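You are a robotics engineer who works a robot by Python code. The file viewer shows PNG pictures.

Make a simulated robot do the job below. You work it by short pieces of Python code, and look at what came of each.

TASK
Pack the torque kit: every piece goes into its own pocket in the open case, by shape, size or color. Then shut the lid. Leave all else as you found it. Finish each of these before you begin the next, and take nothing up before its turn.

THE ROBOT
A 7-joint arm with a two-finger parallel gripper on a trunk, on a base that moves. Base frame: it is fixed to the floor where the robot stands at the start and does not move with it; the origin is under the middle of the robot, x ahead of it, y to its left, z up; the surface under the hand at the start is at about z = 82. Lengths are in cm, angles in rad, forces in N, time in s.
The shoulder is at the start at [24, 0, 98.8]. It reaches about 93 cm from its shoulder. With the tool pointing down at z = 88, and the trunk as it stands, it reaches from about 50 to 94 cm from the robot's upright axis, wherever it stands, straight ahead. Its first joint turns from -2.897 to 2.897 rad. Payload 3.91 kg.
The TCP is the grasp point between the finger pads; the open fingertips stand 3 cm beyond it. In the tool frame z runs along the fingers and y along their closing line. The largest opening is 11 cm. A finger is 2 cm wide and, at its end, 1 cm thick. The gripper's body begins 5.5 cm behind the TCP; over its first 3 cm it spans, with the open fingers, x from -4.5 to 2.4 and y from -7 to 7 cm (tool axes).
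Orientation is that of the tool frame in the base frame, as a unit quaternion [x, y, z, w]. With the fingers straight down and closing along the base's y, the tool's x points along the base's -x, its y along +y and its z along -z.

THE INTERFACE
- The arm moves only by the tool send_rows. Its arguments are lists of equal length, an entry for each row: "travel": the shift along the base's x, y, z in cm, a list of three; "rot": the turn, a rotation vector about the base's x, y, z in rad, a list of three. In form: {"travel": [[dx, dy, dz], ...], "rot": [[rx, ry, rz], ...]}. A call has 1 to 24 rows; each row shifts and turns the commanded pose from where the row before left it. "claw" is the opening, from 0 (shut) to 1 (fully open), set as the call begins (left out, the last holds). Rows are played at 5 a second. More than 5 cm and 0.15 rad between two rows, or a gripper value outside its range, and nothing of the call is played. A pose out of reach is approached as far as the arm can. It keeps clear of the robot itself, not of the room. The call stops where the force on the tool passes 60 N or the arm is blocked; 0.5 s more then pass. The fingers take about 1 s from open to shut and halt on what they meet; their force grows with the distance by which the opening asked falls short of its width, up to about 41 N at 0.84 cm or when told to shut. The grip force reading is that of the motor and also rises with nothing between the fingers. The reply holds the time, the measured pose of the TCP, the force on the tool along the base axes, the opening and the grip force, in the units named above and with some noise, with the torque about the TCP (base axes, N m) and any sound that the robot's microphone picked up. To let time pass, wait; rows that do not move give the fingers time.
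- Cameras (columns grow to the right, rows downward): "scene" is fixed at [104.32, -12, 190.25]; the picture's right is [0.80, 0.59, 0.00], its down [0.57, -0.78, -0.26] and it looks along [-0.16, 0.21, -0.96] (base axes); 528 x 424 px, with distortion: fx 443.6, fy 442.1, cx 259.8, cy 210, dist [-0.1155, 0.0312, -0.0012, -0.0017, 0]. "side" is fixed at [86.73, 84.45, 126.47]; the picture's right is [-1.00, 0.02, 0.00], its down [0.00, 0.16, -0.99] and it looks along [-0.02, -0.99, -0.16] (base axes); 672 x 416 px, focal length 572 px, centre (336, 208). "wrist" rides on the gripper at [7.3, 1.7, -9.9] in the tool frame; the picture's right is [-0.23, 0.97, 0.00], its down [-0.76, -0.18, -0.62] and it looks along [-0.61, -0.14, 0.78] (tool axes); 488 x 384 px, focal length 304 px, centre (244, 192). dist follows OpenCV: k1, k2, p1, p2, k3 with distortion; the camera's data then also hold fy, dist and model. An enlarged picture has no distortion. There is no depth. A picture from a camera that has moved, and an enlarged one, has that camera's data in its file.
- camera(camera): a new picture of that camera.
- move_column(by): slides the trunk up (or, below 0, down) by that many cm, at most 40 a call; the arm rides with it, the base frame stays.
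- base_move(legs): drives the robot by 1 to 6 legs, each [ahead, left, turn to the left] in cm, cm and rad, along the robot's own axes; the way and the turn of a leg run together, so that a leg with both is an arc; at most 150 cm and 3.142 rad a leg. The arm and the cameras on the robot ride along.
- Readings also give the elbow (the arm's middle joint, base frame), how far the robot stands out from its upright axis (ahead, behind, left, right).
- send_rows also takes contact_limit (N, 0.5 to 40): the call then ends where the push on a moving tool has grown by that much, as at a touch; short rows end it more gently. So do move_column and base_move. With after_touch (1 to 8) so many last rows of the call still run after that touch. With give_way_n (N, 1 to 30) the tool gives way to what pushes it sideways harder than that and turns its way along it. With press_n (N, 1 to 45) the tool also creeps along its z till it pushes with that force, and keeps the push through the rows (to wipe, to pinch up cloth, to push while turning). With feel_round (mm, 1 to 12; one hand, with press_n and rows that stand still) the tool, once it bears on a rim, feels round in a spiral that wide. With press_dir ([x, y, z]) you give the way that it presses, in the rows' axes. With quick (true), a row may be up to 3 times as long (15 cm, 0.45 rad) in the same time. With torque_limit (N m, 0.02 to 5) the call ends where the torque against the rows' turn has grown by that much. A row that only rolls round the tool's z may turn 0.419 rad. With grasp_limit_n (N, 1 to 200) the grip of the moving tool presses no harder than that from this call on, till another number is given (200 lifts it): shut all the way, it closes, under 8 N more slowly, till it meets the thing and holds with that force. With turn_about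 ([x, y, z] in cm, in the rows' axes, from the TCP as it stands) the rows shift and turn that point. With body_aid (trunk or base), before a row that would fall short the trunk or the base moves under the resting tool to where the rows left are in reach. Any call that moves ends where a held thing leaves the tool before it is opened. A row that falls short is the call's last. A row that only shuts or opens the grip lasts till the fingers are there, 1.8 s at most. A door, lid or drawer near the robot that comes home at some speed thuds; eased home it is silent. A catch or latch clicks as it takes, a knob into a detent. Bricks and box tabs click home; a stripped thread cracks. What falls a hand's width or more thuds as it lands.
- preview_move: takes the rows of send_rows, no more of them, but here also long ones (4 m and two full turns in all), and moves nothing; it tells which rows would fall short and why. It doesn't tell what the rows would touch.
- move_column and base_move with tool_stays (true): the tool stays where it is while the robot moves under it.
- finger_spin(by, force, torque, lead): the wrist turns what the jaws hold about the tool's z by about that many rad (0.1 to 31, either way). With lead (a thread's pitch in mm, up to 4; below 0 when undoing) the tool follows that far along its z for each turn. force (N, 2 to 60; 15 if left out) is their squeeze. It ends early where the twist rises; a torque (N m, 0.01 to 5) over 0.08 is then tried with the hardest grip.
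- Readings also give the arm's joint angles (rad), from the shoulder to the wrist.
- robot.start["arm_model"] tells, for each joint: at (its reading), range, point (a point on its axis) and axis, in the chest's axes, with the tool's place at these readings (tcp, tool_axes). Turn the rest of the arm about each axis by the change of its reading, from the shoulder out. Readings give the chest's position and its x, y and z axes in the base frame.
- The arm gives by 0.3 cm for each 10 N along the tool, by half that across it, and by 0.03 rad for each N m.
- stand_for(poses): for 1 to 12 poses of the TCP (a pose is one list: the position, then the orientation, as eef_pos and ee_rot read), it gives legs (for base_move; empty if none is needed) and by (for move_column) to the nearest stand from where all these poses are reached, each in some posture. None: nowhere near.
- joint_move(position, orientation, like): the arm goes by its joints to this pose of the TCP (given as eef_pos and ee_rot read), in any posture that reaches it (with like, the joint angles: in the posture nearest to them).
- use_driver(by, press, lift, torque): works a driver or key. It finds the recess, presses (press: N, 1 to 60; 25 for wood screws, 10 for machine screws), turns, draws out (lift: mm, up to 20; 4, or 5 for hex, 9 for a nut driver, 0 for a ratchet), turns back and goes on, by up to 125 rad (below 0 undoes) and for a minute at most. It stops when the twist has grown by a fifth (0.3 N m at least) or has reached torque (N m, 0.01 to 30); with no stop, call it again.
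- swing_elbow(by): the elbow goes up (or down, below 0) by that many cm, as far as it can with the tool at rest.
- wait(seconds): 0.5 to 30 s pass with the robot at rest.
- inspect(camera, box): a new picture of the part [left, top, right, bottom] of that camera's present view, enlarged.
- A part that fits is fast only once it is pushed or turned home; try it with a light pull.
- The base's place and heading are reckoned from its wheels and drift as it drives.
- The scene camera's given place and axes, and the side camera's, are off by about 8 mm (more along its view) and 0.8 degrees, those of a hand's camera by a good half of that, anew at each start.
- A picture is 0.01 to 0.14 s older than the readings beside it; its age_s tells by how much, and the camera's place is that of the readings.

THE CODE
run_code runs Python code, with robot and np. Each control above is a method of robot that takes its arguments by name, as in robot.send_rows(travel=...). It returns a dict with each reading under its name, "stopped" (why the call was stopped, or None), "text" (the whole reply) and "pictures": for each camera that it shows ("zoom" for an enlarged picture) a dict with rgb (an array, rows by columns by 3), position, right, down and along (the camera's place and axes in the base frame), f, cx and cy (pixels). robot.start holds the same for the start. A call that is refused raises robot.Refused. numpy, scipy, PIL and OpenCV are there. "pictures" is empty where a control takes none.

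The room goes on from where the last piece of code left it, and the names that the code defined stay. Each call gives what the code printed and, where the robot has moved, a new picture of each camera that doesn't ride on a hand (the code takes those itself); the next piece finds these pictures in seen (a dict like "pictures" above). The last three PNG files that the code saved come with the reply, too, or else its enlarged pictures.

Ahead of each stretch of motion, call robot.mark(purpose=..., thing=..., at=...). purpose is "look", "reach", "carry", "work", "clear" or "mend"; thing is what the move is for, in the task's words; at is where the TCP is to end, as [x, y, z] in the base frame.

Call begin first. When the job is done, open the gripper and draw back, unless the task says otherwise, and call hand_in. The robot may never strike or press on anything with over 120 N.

Request:
begin()

```text
The code runs in /workdir/runs/start0.
time: 0.0
eef_pos: [54.04, 12.93, 117.63]
ee_rot: [0.0, 1.0, 0.0, 0.001]
force: [0.8, 0.4, 0.6]
ft_torque: [-0.02, -0.05, 0.01]
gripper_width: 11.01
gripper_force: 0.0
joint angles: [0.756, 2.154, -0.862, 1.768, -0.777, 2.011, -1.723]
elbow: [46.95, -18.11, 120.73]
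trunk travel left (down, up): [-50.3, 17.9]
robot x, y, heading: [-0.57, -0.16, -0.004]
stands out: [58.5, 34.0, 34.0, 34.0]
chest position: [13.97, 0.12, 98.73]
chest axes: [[1.0, 0.0, 0.0], [0.0, 1.0, 0.0], [0.0, 0.0, 1.0]]
at 0 s; pictures: scene, side
```

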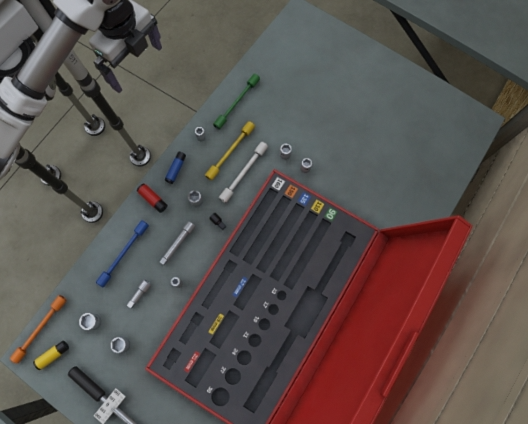

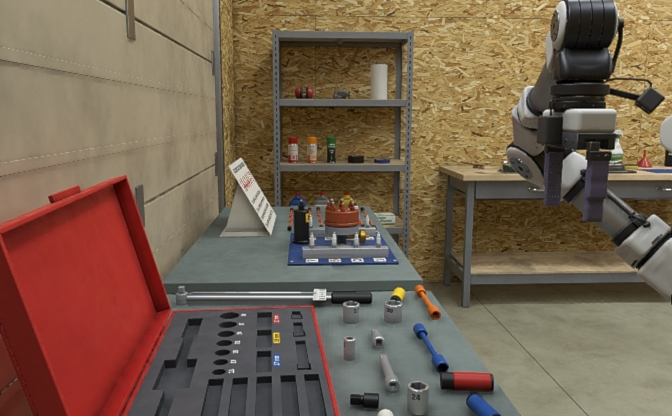

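```python
import numpy as np, cv2
from PIL import Image
print(robot.start.keys())
print(robot.start['arm_model'])
for k,p in robot.start['pictures'].items():
    print(k,{a:(b if a!='rgb' else b.shape) for a,b in p.items()})
r=robot.inspect(camera='scene',box=[0,212,264,424])
print(r['text'])
z=r['pictures']['zoom']; print({a:(b if a!='rgb' else b.shape) for a,b in z.items()})
r=robot.inspect(camera='scene',box=[110,50,374,262])
r=robot.inspect(camera='scene',box=[130,150,480,424])
```

```text
dict_keys(['stopped', 'text', 'time', 'eef_pos', 'ee_rot', 'force', 'ft_torque', 'gripper_width', 'gripper_force', 'joint angles', 'elbow', 'trunk travel left (down, up)', 'robot x, y, heading', 'stands out', 'chest position', 'chest axes', 'pictures', 'arm_model'])
{'at': [0.75643, 2.15304, -0.86237, 1.76767, -0.77702, 2.00992, -1.72351], 'range': [[-2.86234, 2.86234], [-1.15192, 2.16421], [-2.56563, 2.56563], [0.03491, 2.56563], [-2.86234, 2.86234], [-2.00713, 2.00713], [-3.00197, 3.00197]], 'point': [[10.0, 0.0, 10.0], [10.0, 0.0, 0.0], [16.56, -6.19, 5.94], [32.79, -17.82, 21.71], [36.65, -8.95, 28.89], [40.01, 12.95, 39.31], [40.01, 12.95, 32.31]], 'axis': [[0.0, 0.0, -1.0], [-0.6863, -0.7273, 0.0], [0.6074, -0.5732, 0.5499], [-0.7503, -0.1866, 0.6342], [0.1371, 0.8946, 0.4254], [-0.9884, 0.1517, -0.0004], [0.0005, 0.0002, -1.0]], 'slides': [False, False, False, False, False, False, False], 'tcp': [40.02, 12.95, 18.81], 'tool_axes': [[-1.0, -0.0003, -0.0005], [-0.0003, 1.0, 0.0002], [0.0005, 0.0002, -1.0]]}
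scene {'position': array([104.32, -12.  , 190.25]), 'right': array([0.8047, 0.5937, 0.    ]), 'down': array([ 0.5726, -0.7761, -0.264 ]), 'along': array([-0.1567,  0.2124, -0.9645]), 'f': 443.6, 'cx': 259.8, 'cy': 210.0, 'fy': 442.1, 'dist': array([-0.1155,  0.0312, -0.0012, -0.0017,  0.    ]), 'model': 'radial', 'age_s': 0.057, 'rgb': (424, 528, 3)}
wrist {'position': array([ 46.65,  14.74, 127.45]), 'right': array([2.260e-01, 9.741e-01, 5.000e-04]), 'down': array([ 0.762 , -0.177 ,  0.6229]), 'along': array([ 0.6069, -0.1404, -0.7823]), 'f': 304.3, 'cx': 244.0, 'cy': 192.0, 'age_s': 0.026, 'rgb': (384, 488, 3)}
side {'position': array([ 86.73,  84.45, 126.47]), 'right': array([-0.9998,  0.0201,  0.    ]), 'down': array([ 0.0032,  0.1572, -0.9876]), 'along': array([-0.0199, -0.9874, -0.1573]), 'f': 571.5, 'cx': 336.0, 'cy': 208.0, 'age_s': 0.084, 'rgb': (416, 672, 3)}
1.87 times; it has an f, cx and cy of its own
{'position': array([104.32, -12.  , 190.25]), 'right': array([0.8047, 0.5937, 0.    ]), 'down': array([ 0.5726, -0.7761, -0.264 ]), 'along': array([-0.1567,  0.2124, -0.9645]), 'f': 830.2, 'cx': 518.2, 'cy': -3.9, 'age_s': 0.057, 'rgb': (425, 528, 3)}
at 0 s; pictures: 002_zoom.png, 003_zoom.png, 004_zoom.png
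```

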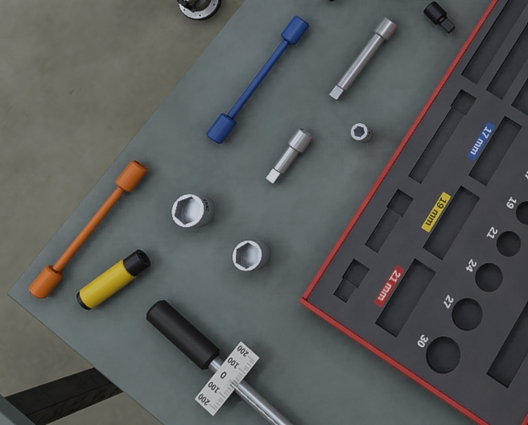

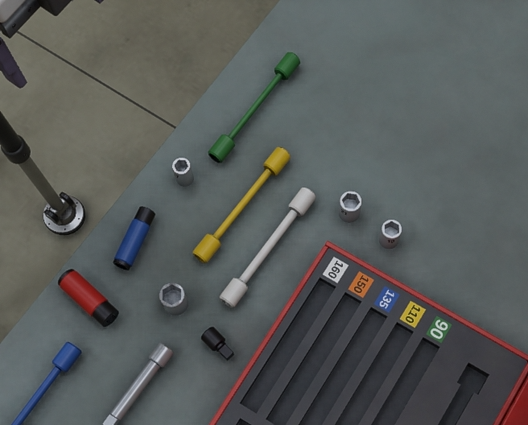

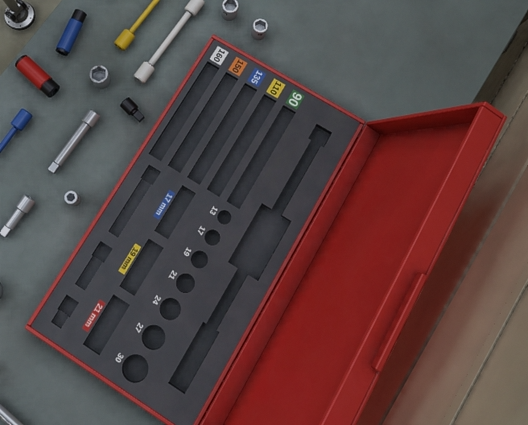

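```python
from scipy.spatial.transform import Rotation as R
def proj(p,P):
    P=np.asarray(P,float); d=P-p['position']
    x=d@p['right']; y=d@p['down']; z=d@p['along']
    u=x/z; v=y/z
    if 'dist' in p and p['dist'] is not None:
        k1,k2,p1,p2,k3=p['dist']; r2=u*u+v*v
        s=1+k1*r2+k2*r2*r2+k3*r2**3
        u,v=u*s+2*p1*u*v+p2*(r2+2*u*u), v*s+p1*(r2+2*v*v)+2*p2*u*v
    return np.stack([p['cx']+p['f']*u,p['cy']+p.get('fy',p['f'])*v],-1)
def ray(p,uv):
    u=(uv[0]-p['cx'])/p['f']; v=(uv[1]-p['cy'])/p.get('fy',p['f'])
    if 'dist' in p and p['dist'] is not None:
        u,v=cv2.undistortPoints(np.array([[[u,v]]],float),np.eye(3),np.array(p['dist'],float))[0,0]
    d=p['along']+u*p['right']+v*p['down']; return d/np.linalg.norm(d)
def back(p,uv,z):
    d=ray(p,uv); return p['position']+d*(z-p['position'][2])/d[2]
def mosaic(cam,S=4,region=None):
    p0=robot.camera(camera=cam)['pictures'][cam]
    H,W=p0['rgb'].shape[:2]
    if region is None: region=[0,0,W,H]
    w,h=W/S,H/S
    tiles=[]
    nx=int(np.ceil((region[2]-region[0]-w)/(w*0.85)))+1; ny=int(np.ceil((region[3]-region[1]-h)/(h*0.85)))+1
    for y in np.linspace(region[1],region[3]-h,max(ny,1)):
        for x in np.linspace(region[0],region[2]-w,max(nx,1)):
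            tiles.append(robot.inspect(camera=cam,box=[int(x),int(y),int(x+w),int(y+h)])['pictures']['zoom'])
    return tiles
def sample(tiles,P):
    out=np.zeros(P.shape[:2]+(3,),np.float32); ws=np.zeros(P.shape[:2],np.float32)
    for t in tiles:
        uv=proj(t,P).astype(np.float32); H,W=t['rgb'].shape[:2]
        w=np.clip(np.minimum(np.minimum(uv[...,0],W-1-uv[...,0]),np.minimum(uv[...,1],H-1-uv[...,1])),0,30)
        w=w*(((P-t['position'])@t['along'])>0)
        if w.max()<=0: continue
        im=cv2.remap(t['rgb'],uv[...,0],uv[...,1],cv2.INTER_CUBIC)
        out+=im*w[...,None]; ws+=w
    return (out/np.maximum(ws,1e-6)[...,None]).clip(0,255).astype(np.uint8)
def ortho(tiles,z,x0,x1,y0,y1,s=15,grid=5,gain=1.0):
    # picture: up=+x, left=+y
    xs=x1-(np.arange(int((x1-x0)*s))+0.5)/s; ys=y1-(np.arange(int((y1-y0)*s))+0.5)/s
    X,Y=np.meshgrid(xs,ys,indexing='ij'); P=np.stack([X,Y,np.full_like(X,z)],-1)
    im=sample(tiles,P)
    if gain!=1: im=(255*(im/255.)**(1/gain)).astype(np.uint8)
    im=np.ascontiguousarray(im)
    if grid:
        for x in np.arange(np.ceil(x0/grid)*grid,x1,grid):
            v=int((x1-x)*s); cv2.line(im,(0,v),(8,v),(255,255,0),1); cv2.putText(im,'%g'%x,(10,v+4),0,0.4,(255,255,0),1)
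            for y in np.arange(np.ceil(y0/grid)*grid,y1,grid):
                cv2.drawMarker(im,(int((y1-y)*s),v),(0,255,255),0,5,1)
        for y in np.arange(np.ceil(y0/grid)*grid,y1,grid):
            u=int((y1-y)*s); cv2.line(im,(u,0),(u,8),(255,255,0),1); cv2.putText(im,'%g'%y,(u-8,20),0,0.4,(255,255,0),1)
    return im
def save(im,n): Image.fromarray(im).save(n)
T_scene0=mosaic('scene',5)
T_side0=mosaic('side',5,[0,150,672,416])
print(len(T_scene0),len(T_side0))
save(ortho(T_scene0,82,45,125,-70,35,s=12),'ortho.png')
w0=robot.camera(camera='wrist')['pictures']['wrist']
save(w0['rgb'],'wrist.png')
def persp(tiles,p,box,S):
    us=box[0]+(np.arange(int((box[2]-box[0])*S))+0.5)/S; vs=box[1]+(np.arange(int((box[3]-box[1])*S))+0.5)/S
    U,V=np.meshgrid(us,vs)
    P=p['position']+100*(p['along']+((U-p['cx'])/p['f'])[...,None]*p['right']+((V-p['cy'])/p['f'])[...,None]*p['down'])
    return sample(tiles,P)
side0=robot.start['pictures']['side']; scene0=robot.start['pictures']['scene']
save(persp(T_side0,side0,[140,270,520,416],4),'side.png')
```

```text
36 24
at 0 s; pictures: ortho.png, wrist.png, side.png
```

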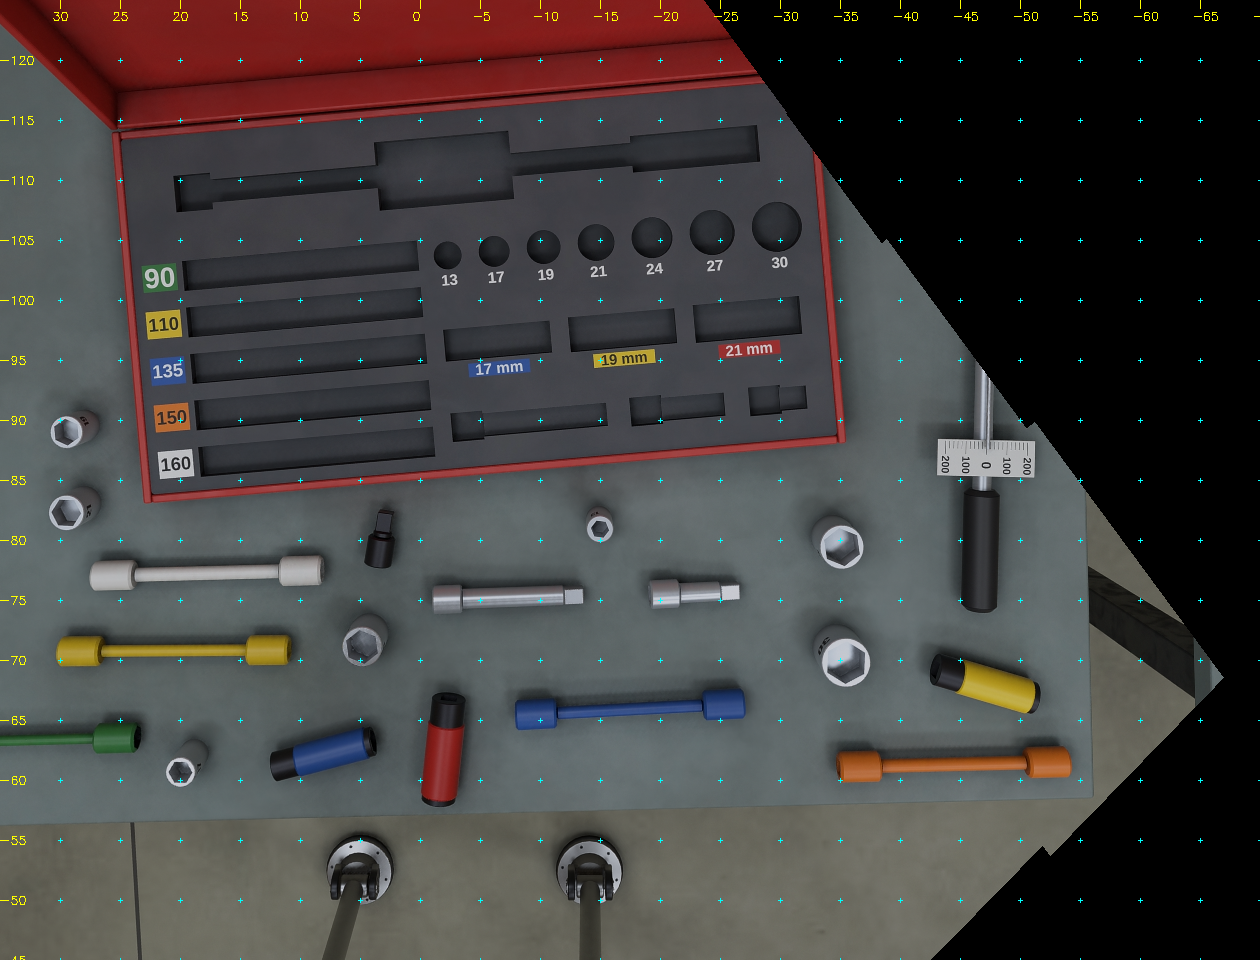

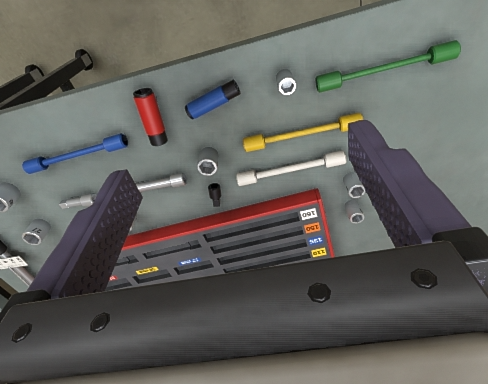

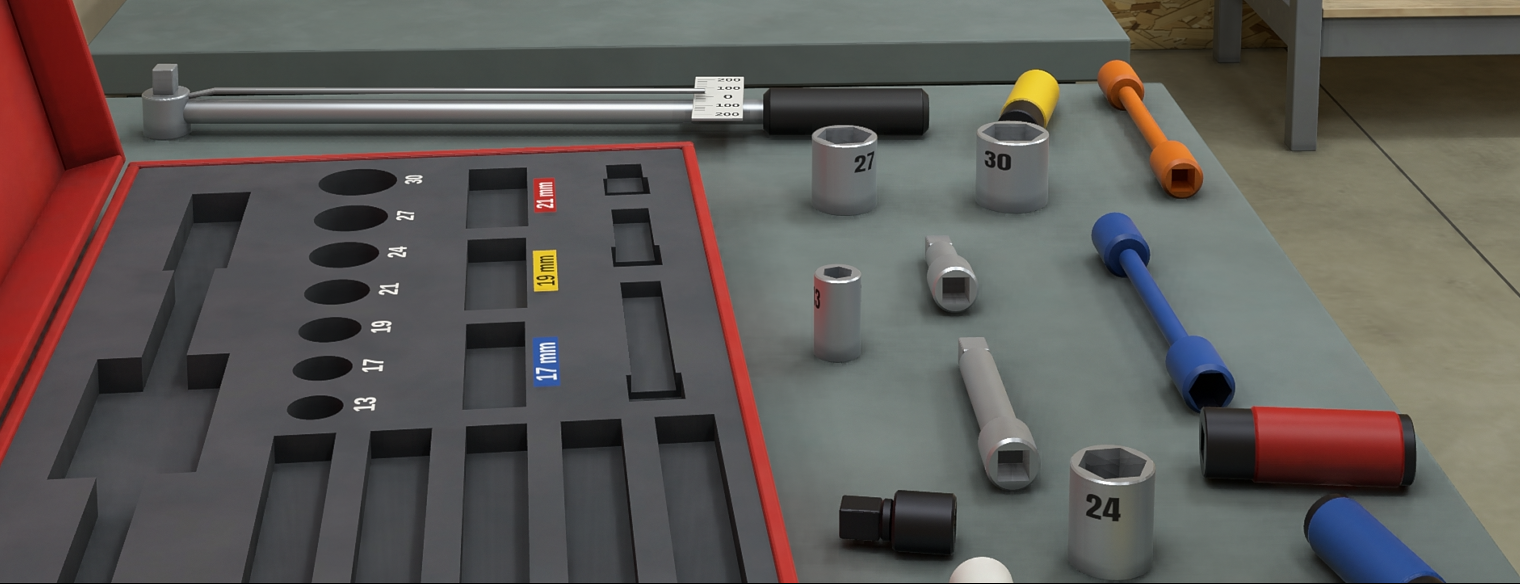

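```python
T_wrist0=mosaic('wrist',4)
T_side0b=mosaic('side',4)
save(persp(T_wrist0,w0,[0,0,488,300],3),'wrist.png')
save(persp(T_side0b,side0,[0,150,240,416],4),'lid.png')
save(persp(T_side0b,side0,[480,0,672,260],4),'hand.png')
```

```text
at 0 s; pictures: wrist.png, lid.png, hand.png
```

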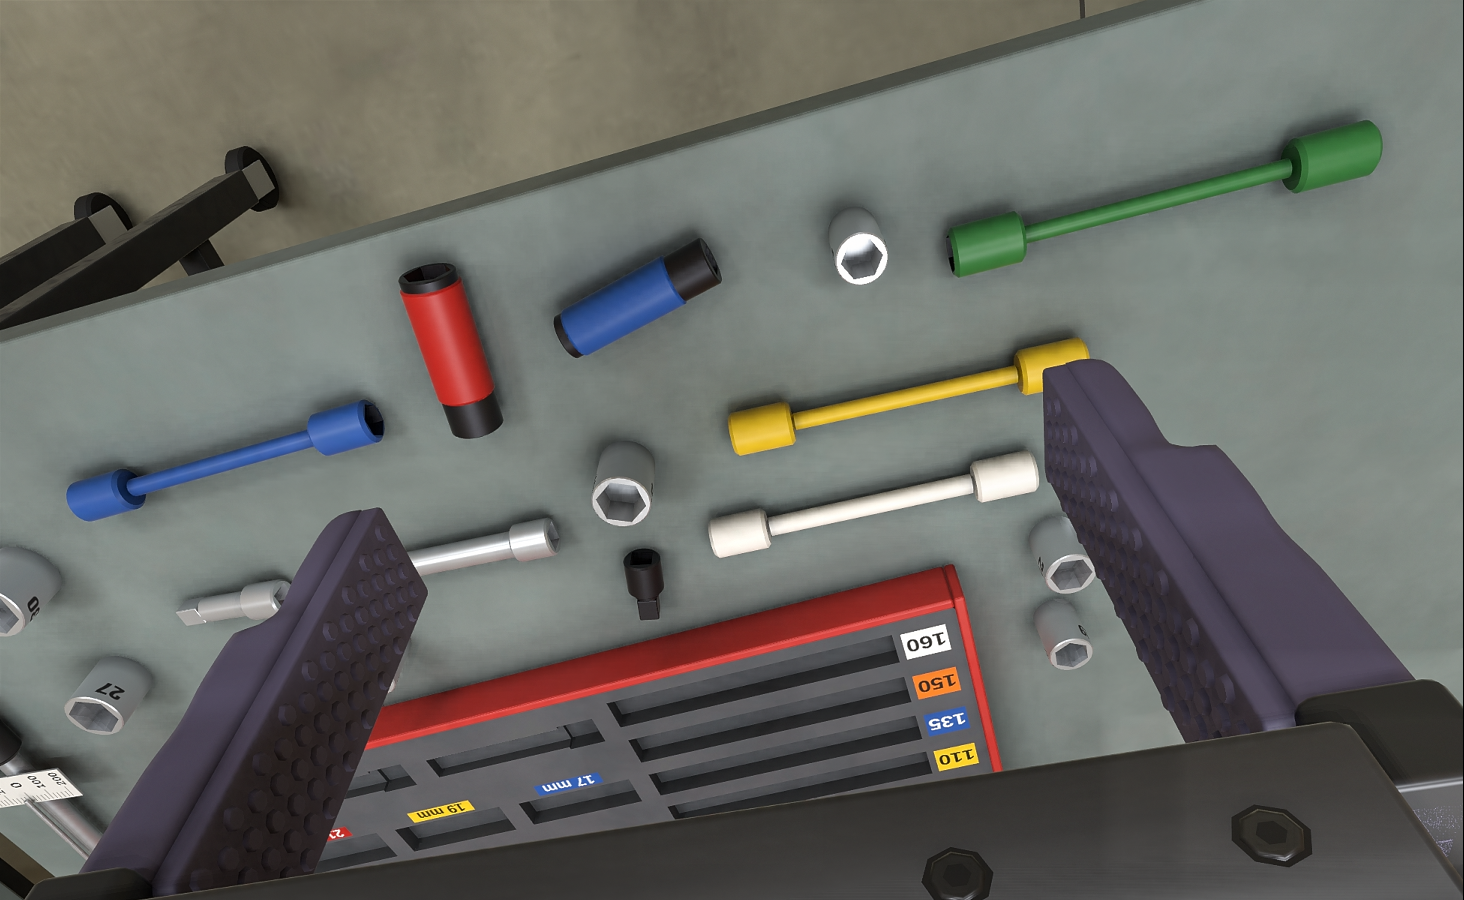

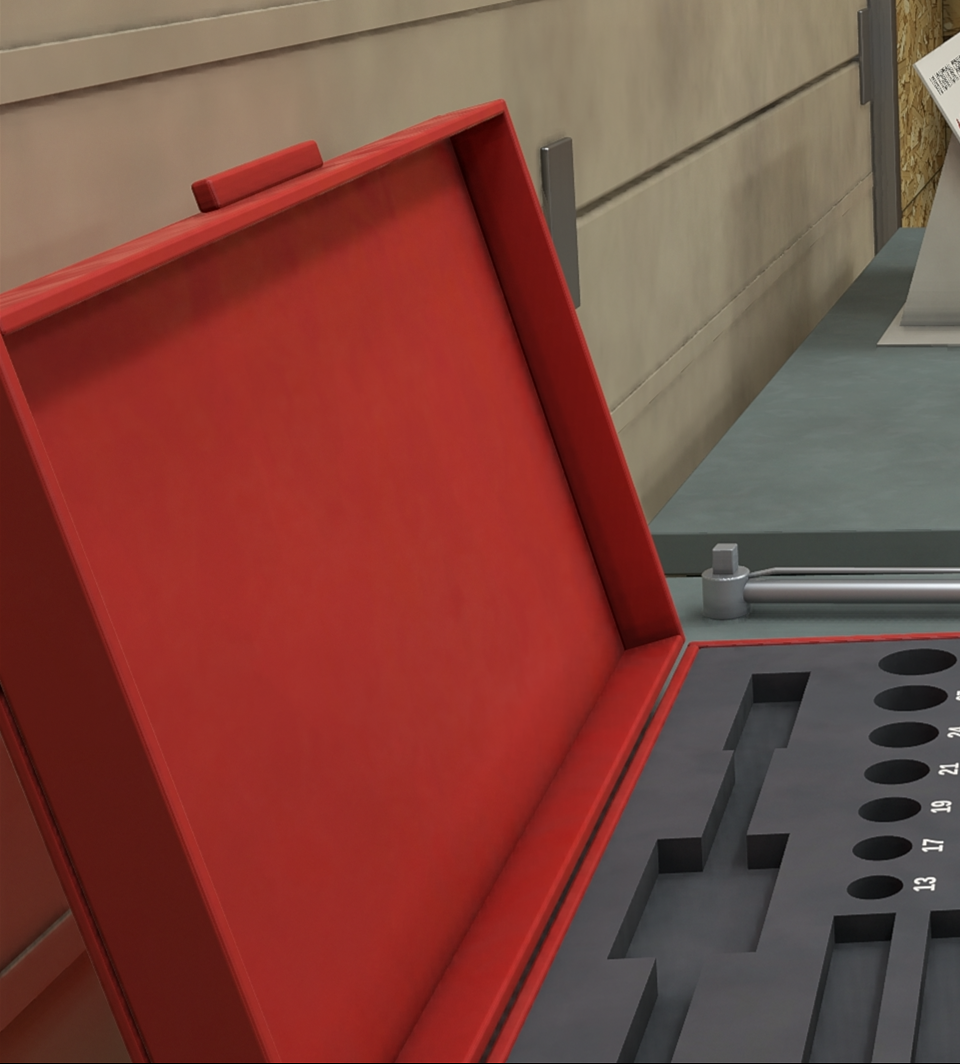

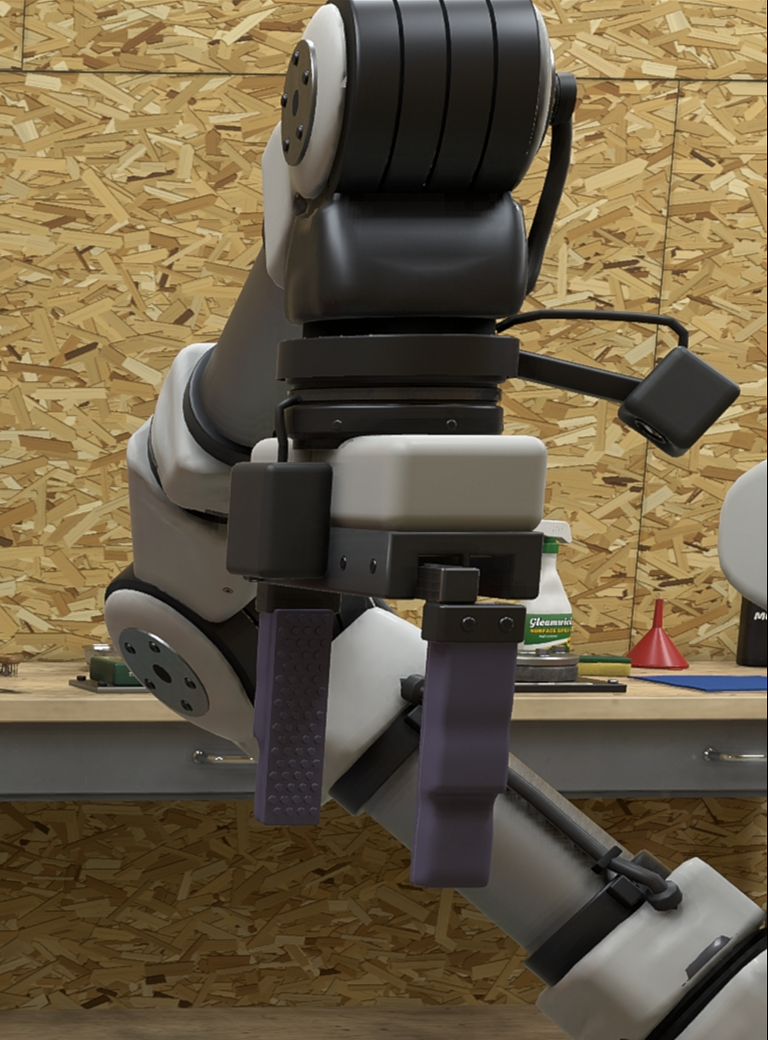

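```python
ps=[];qs=[]
for i in range(12):
    r=robot.camera(camera='wrist'); ps.append(r['pictures']['wrist']['position']); qs.append(r['pictures']['wrist']['along'])
print(r.keys(), r['text'])
print(np.std(ps,0),np.std(qs,0))
print(np.array([t['position'] for t in T_wrist0]).std(0))
a=ortho(T_scene0,85,80,118,-38,28,s=20,gain=1.3)
b=ortho(T_side0,85,80,118,-38,28,s=20,gain=1.3)
c=ortho(T_wrist0,85,80,118,-38,28,s=20,gain=1.3)
save(a,'a.png');save(b,'b.png');save(c,'c.png')
```

```text
dict_keys(['stopped', 'text', 'taken', 'pictures']) taken
[1.42108547e-14 1.77635684e-15 2.84217094e-14] [1.11022302e-16 2.77555756e-17 1.11022302e-16]
[0.00000000e+00 3.55271368e-15 4.26325641e-14]
at 0 s; pictures: a.png, b.png, c.png
```

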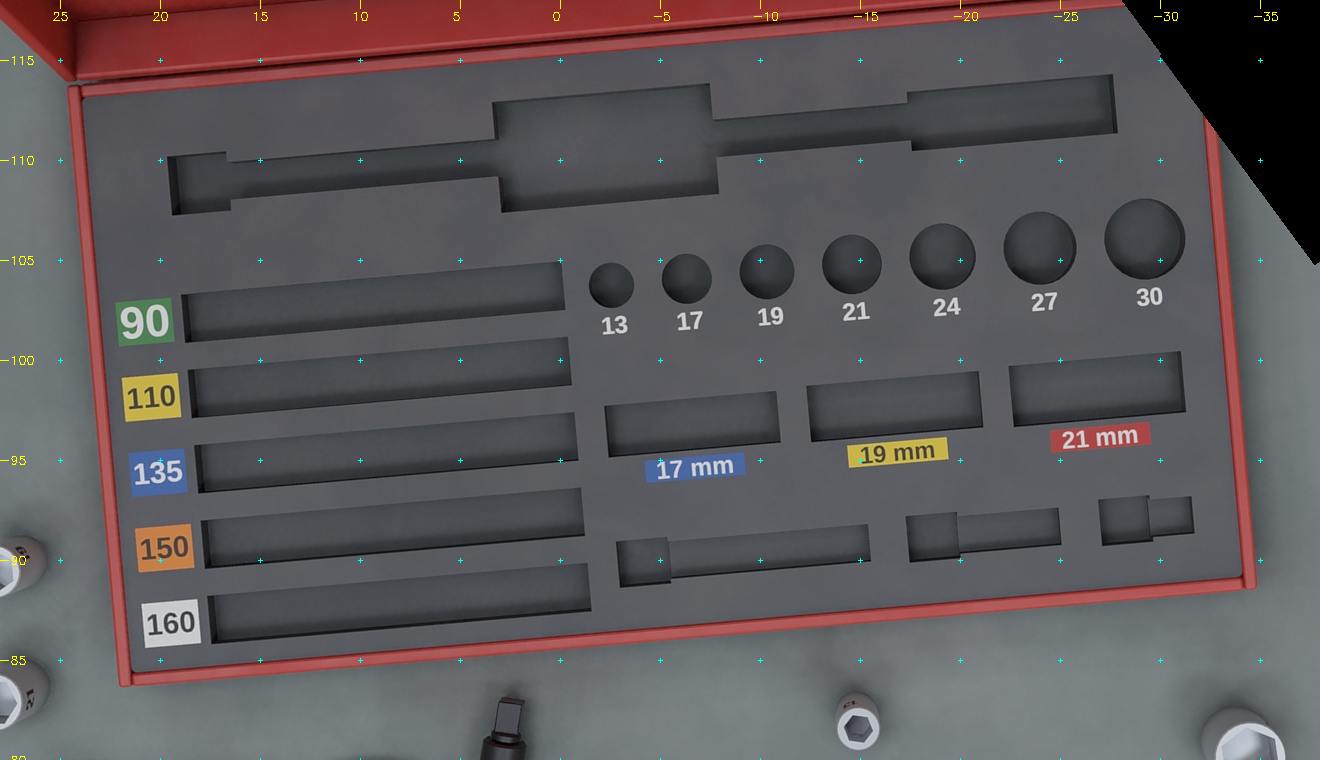

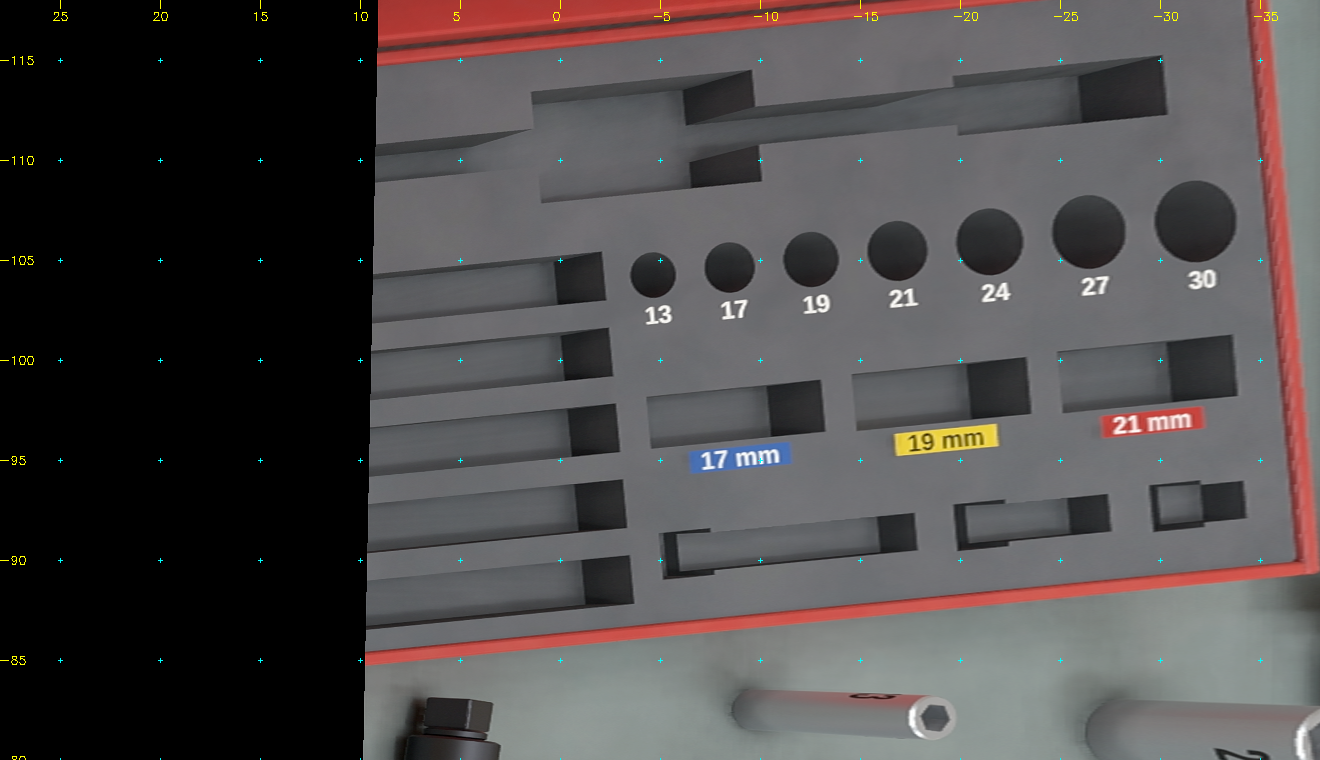

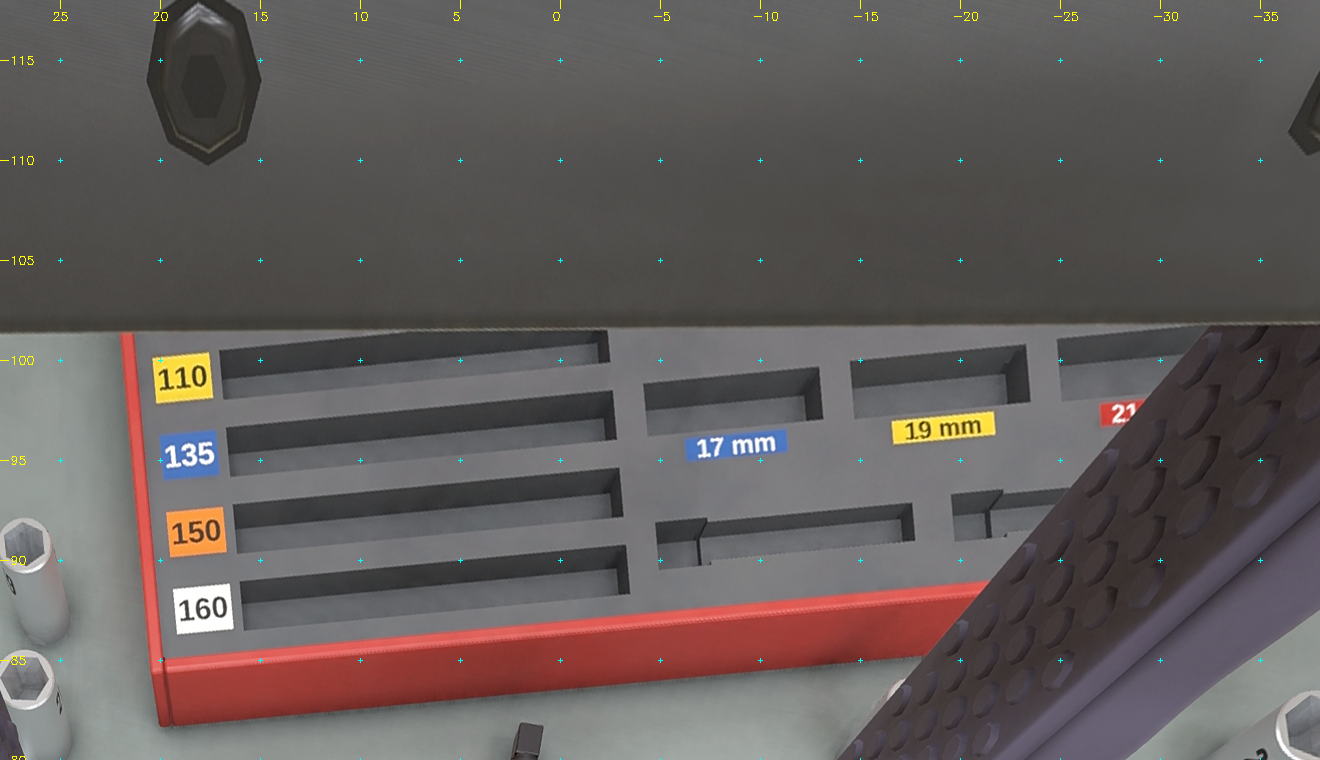

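```python
from scipy.optimize import least_squares
AM=robot.start['arm_model']
q0=np.array(AM['at']); PT=np.array(AM['point']); AX=np.array(AM['axis']); AX/=np.linalg.norm(AX,axis=1)[:,None]
LIM=np.array(AM['range'])
def fk(q):
    Rm=np.eye(3); t=np.zeros(3); pts=[]
    for i in range(7):
        pts.append(Rm@PT[i]+t)
        Ri=R.from_rotvec(AX[i]*(q[i]-q0[i])).as_matrix()
        t=Rm@(PT[i]-Ri@PT[i])+t; Rm=Rm@Ri
    return Rm@np.array(AM['tcp'])+t, Rm@np.array(AM['tool_axes']).T, pts
R0=R.from_quat([0,1,0,0])
def Ryaw(deg): return R.from_euler('z',deg,degrees=True)*R0
def ik(p,Rt,chest,qi=None):
    qi=q0 if qi is None else qi
    def f(q):
        a,b,_=fk(q); return np.r_[a+chest-p, 30*R.from_matrix(b@Rt.as_matrix().T).as_rotvec(),0.02*(q-qi)]
    s=least_squares(f,np.clip(qi,LIM[:,0]+1e-3,LIM[:,1]-1e-3),bounds=(LIM[:,0],LIM[:,1]))
    return s.x,np.linalg.norm(s.fun[:6])
def pose(p,yaw): return list(map(float,p))+list(map(float,Ryaw(yaw).as_quat()))
near=[pose([64,31,85.7],-90),pose([62,-45,85.7],-90),pose([62,17,87],-90),pose([63,-3.5,86],-5),pose([63,6,86],-75),pose([67,-18,85.7],-88),pose([88,26,87],-85)]
far=[pose([102.5,7.5,88],-85),pose([106.3,-31,89],-85),pose([106.3,-31,95],-85),pose([110.7,-3.5,95],-85),pose([99,-48,86],-180)]
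print(robot.stand_for(poses=near+far)['text'])
print(robot.stand_for(poses=near+far[:1]+[pose([104.8,-16,95],-85)])['text'])
print(robot.stand_for(poses=far+[pose([70,-35,87],-85),pose([72,3,87],-85)])['text'])
for dz in [0,8,16]:
    ch=np.array([14,0,98.8+dz])
    for z in [85.5,95]:
        out=[]
        for x in [40,44,48,52,56,88,92,94,96]:
            q,e=ik(np.array([x,0,z]),Ryaw(-88),ch); out.append((x,round(e,1)))
        print(dz,z,out)
```

```text
legs: [[30.0, -15.0, 0.0], [0.0, 0.0, 0.262]]
by: -20.0
legs: [[30.0, -15.0, 0.0], [0.0, 0.0, 0.262]]
by: -20.0
legs: [[37.5, -15.0, 0.0]]
by: -10.0
0 85.5 [(40, np.float64(8.2)), (44, np.float64(5.0)), (48, np.float64(1.8)), (52, np.float64(0.0)), (56, np.float64(0.0)), (88, np.float64(0.0)), (92, np.float64(0.0)), (94, np.float64(0.0)), (96, np.float64(0.0))]
0 95 [(40, np.float64(3.7)), (44, np.float64(1.0)), (48, np.float64(0.0)), (52, np.float64(0.0)), (56, np.float64(0.0)), (88, np.float64(0.0)), (92, np.float64(0.0)), (94, np.float64(0.0)), (96, np.float64(1.3))]
8 85.5 [(40, np.float64(9.2)), (44, np.float64(5.9)), (48, np.float64(2.6)), (52, np.float64(0.0)), (56, np.float64(0.0)), (88, np.float64(0.0)), (92, np.float64(0.0)), (94, np.float64(0.0)), (96, np.float64(0.0))]
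8 95 [(40, np.float64(7.8)), (44, np.float64(4.6)), (48, np.float64(1.4)), (52, np.float64(0.0)), (56, np.float64(0.0)), (88, np.float64(0.0)), (92, np.float64(0.0)), (94, np.float64(0.0)), (96, np.float64(0.2))]
16 85.5 [(40, np.float64(7.6)), (44, np.float64(4.5)), (48, np.float64(1.4)), (52, np.float64(0.0)), (56, np.float64(0.0)), (88, np.float64(0.0)), (92, np.float64(0.0)), (94, np.float64(0.0)), (96, np.float64(0.2))]
16 95 [(40, np.float64(9.3)), (44, np.float64(6.0)), (48, np.float64(2.6)), (52, np.float64(0.0)), (56, np.float64(0.0)), (88, np.float64(0.0)), (92, np.float64(0.0)), (94, np.float64(0.0)), (96, np.float64(0.0))]
at 0 s; pictures: scene, side
```

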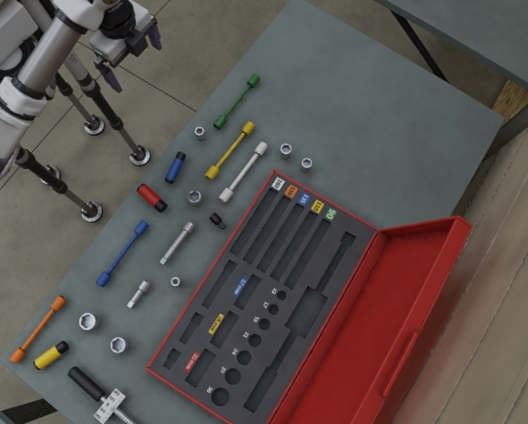

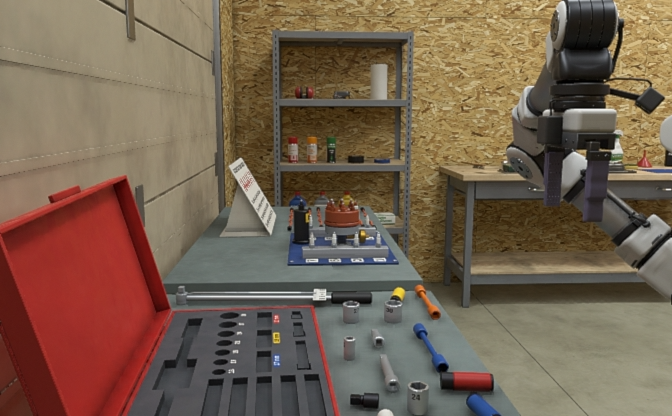

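```python
LOG=[]
def brief(r):
    print('t',r['time'],'pos',r['eef_pos'],'rot',r['ee_rot'],'F',r['force'],'T',r['ft_torque'],'w',r['gripper_width'],'gf',r['gripper_force'],'stopped',r['stopped'])
    print('   q',r['joint angles'],'elbow',r['elbow'],'base',r['robot x, y, heading'],'chest',r['chest position'])
robot.mark(purpose='reach',thing='white torque stick',at=[78,16,85.7])
r=robot.base_move(legs=[[11,-10,0]])
print(r['text']); last=r
T_wrist1=mosaic('wrist',4); r1=r
w1=robot.camera(camera='wrist')['pictures']['wrist']
print({a:(b if a!='rgb' else b.shape) for a,b in w1.items()})
save(persp(T_wrist1,w1,[0,0,488,300],3),'wrist.png')
```

```text
time: 1.8
eef_pos: [64.8, 3.24, 117.65]
ee_rot: [-0.002, 1.0, 0.0, -0.001]
force: [0.3, 0.8, -0.3]
ft_torque: [0.0, 0.0, 0.01]
gripper_width: 11.01
gripper_force: 0.1
joint angles: [0.756, 2.154, -0.862, 1.768, -0.777, 2.011, -1.723]
elbow: [57.76, -27.58, 120.71]
trunk travel left (down, up): [-50.3, 17.9]
robot x, y, heading: [10.88, -9.92, 0.001]
stands out: [58.5, 34.0, 34.0, 34.0]
chest position: [24.77, -9.84, 98.75]
chest axes: [[1.0, 0.0026, 0.0002], [-0.0026, 1.0, -0.0002], [-0.0002, 0.0002, 1.0]]
{'position': array([ 57.5 ,   4.86, 127.58]), 'right': array([0.2259, 0.9741, 0.0018]), 'down': array([ 0.7616, -0.1778,  0.6232]), 'along': array([ 0.6074, -0.1394, -0.7821]), 'f': 304.3, 'cx': 244.0, 'cy': 192.0, 'age_s': 0.033, 'rgb': (384, 488, 3)}
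at 2 s; pictures: scene, side, wrist.png
```

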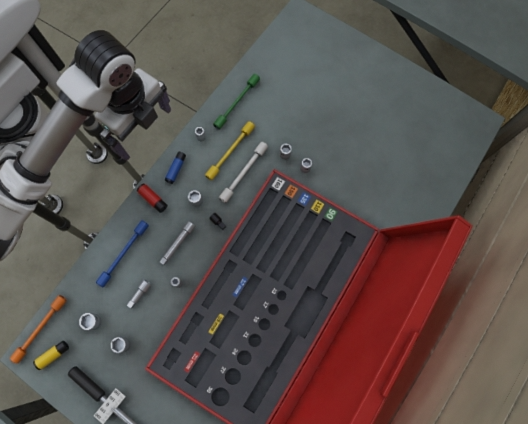

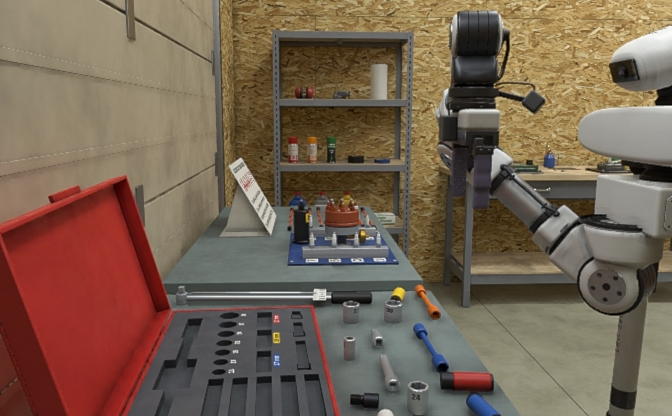

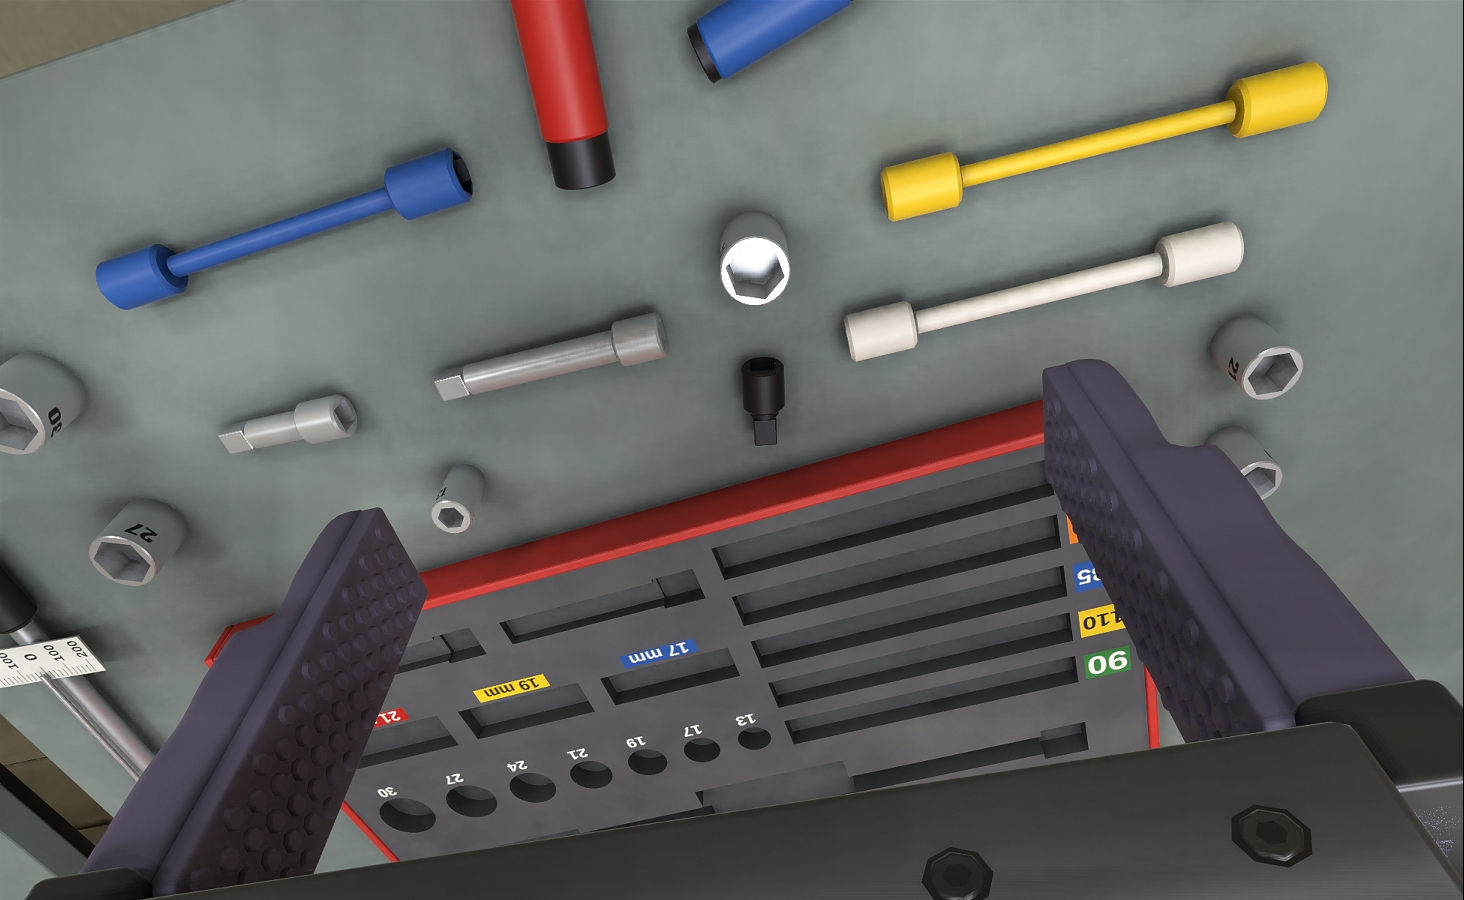

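```python
from scipy.interpolate import CubicSpline
from scipy.spatial.transform import Slerp
CMD={'p':np.array(last['eef_pos'],float),'R':R.from_quat(last['ee_rot'])}
def yaw_of(Rm):
    x=Rm.apply([-1,0,0]); return np.degrees(np.arctan2(x[1],x[0]))
def chaikin(P,rad):
    P=[np.array(p,float) for p in P]; out=[P[0]]
    for i in range(1,len(P)-1):
        a,b,c=P[i-1],P[i],P[i+1]
        la,lc=np.linalg.norm(a-b),np.linalg.norm(c-b)
        ra=min(rad,la*(0.5 if i>1 else 0.75)); rc=min(rad,lc*(0.5 if i<len(P)-2 else 0.75))
        A=b+(a-b)/max(la,1e-9)*ra; C=b+(c-b)/max(lc,1e-9)*rc
        for t in np.linspace(0,1,12): out.append((1-t)**2*A+2*t*(1-t)*b+t*t*C)
    out.append(P[-1]); return np.array(out)
def plan(pts,Rend=None,vmax=4.2,wmax=0.135,rad=7,rwin=(0,1),nmin=2,rv=None):
    P=chaikin([CMD['p']]+list(pts),rad); s=np.r_[0,np.cumsum(np.linalg.norm(np.diff(P,axis=0),axis=1))]; L=s[-1]
    Rend=CMD['R'] if Rend is None else Rend
    if rv is None: rv=(Rend*CMD['R'].inv()).as_rotvec()
    for n in range(nmin,60):
        k=np.arange(n)+0.5; ramp=min(2.2,n/2)
        v=np.minimum(1,np.minimum(k/ramp,(n-k)/ramp)); f=np.r_[0,np.cumsum(v)]/v.sum()
        g=np.clip((f-rwin[0])/(rwin[1]-rwin[0]),0,1)
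        if np.diff(f).max()*L<=vmax and np.diff(g).max()*np.linalg.norm(rv)<=wmax: break
    Q=np.stack([np.interp(f*L,s,P[:,i]) for i in range(3)],1) if L>0 else np.repeat(P[:1],n+1,0)
    return np.diff(Q,axis=0),np.diff(g)[:,None]*rv
def play(tr,ro,quiet=False,**kw):
    global last
    tr=np.array(tr,float); ro=np.array(ro,float)
    for i in range(0,len(tr),24):
        r=robot.send_rows(travel=tr[i:i+24].tolist(),rot=ro[i:i+24].tolist(),**kw); last=r; LOG.append({k:v for k,v in r.items() if k!='pictures'})
        if r['stopped']:
            CMD['p']=np.array(r['eef_pos'],float); CMD['R']=R.from_quat(r['ee_rot']); print('STOP',r['text']); return r
        CMD['p']=CMD['p']+tr[i:i+24].sum(0)
        for w in ro[i:i+24]: CMD['R']=R.from_rotvec(w)*CMD['R']
    if not quiet:
        e=np.array(r['eef_pos'])-CMD['p']; er=(R.from_quat(r['ee_rot'])*CMD['R'].inv()).as_rotvec()
        print('t %.1f'%r['time'],'pos',r['eef_pos'],'err',e.round(2),er.round(4),'yaw %.1f'%yaw_of(R.from_quat(r['ee_rot'])),'F',r['force'],'T',r['ft_torque'],'w',r['gripper_width'],'gf',r['gripper_force'])
        print('    q',r['joint angles'],'elbow',r['elbow'],'chest',r['chest position'],[l for l in r['text'].split('\n') if not any(l.startswith(k) for k in ['time','eef_pos','ee_rot','force:','ft_torque','gripper_','joint angles','elbow','trunk travel','robot x','stands out','chest'])])
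    return r
def go(pts,yaw=None,Rend=None,claw=None,vmax=4.2,rad=7,rwin=(0,1),nmin=2,rv=None,check=True,**kw):
    if yaw is not None: Rend=Ryaw(yaw)
    tr,ro=plan(pts,Rend,vmax=vmax,rad=rad,rwin=rwin,nmin=nmin,rv=rv)
    if claw is not None: kw['claw']=float(claw)
    return play(tr,ro,**kw)
def prev(pts,yaw=None,Rend=None,**k):
    if yaw is not None: Rend=Ryaw(yaw)
    tr,ro=plan(pts,Rend,**k); print(len(tr),robot.preview_move(travel=tr[:24].tolist(),rot=ro[:24].tolist())['text'])
prev([[78,16,96]],-88.6)
robot.mark(purpose='reach',thing='white torque stick',at=[78,16,96])
r2=go([[78,16,96]],-88.6,claw=4.5/11)
T_wrist2=mosaic('wrist',3); w2=robot.camera(camera='wrist')['pictures']['wrist']
save(persp(T_wrist2,w2,[0,0,488,300],3),'wrist.png')
```

```text
14 every row is in reach
t 5.1 pos [78.11, 15.85, 96.13] err [ 0.11 -0.15  0.13] [-0.0057  0.0028 -0.0018] yaw -88.7 F [0.7, -0.7, -0.7] T [0.0, -0.01, -0.02] w 4.52 gf 0.1
    q [0.356, 1.925, -1.422, 1.67, -1.201, 1.681, -0.229] elbow [67.56, -18.18, 111.43] chest [24.84, -9.86, 98.64] ["joints allow a turn about the tool's z of: [3.316, -2.793]"]
at 5 s; pictures: scene, side, wrist.png
```

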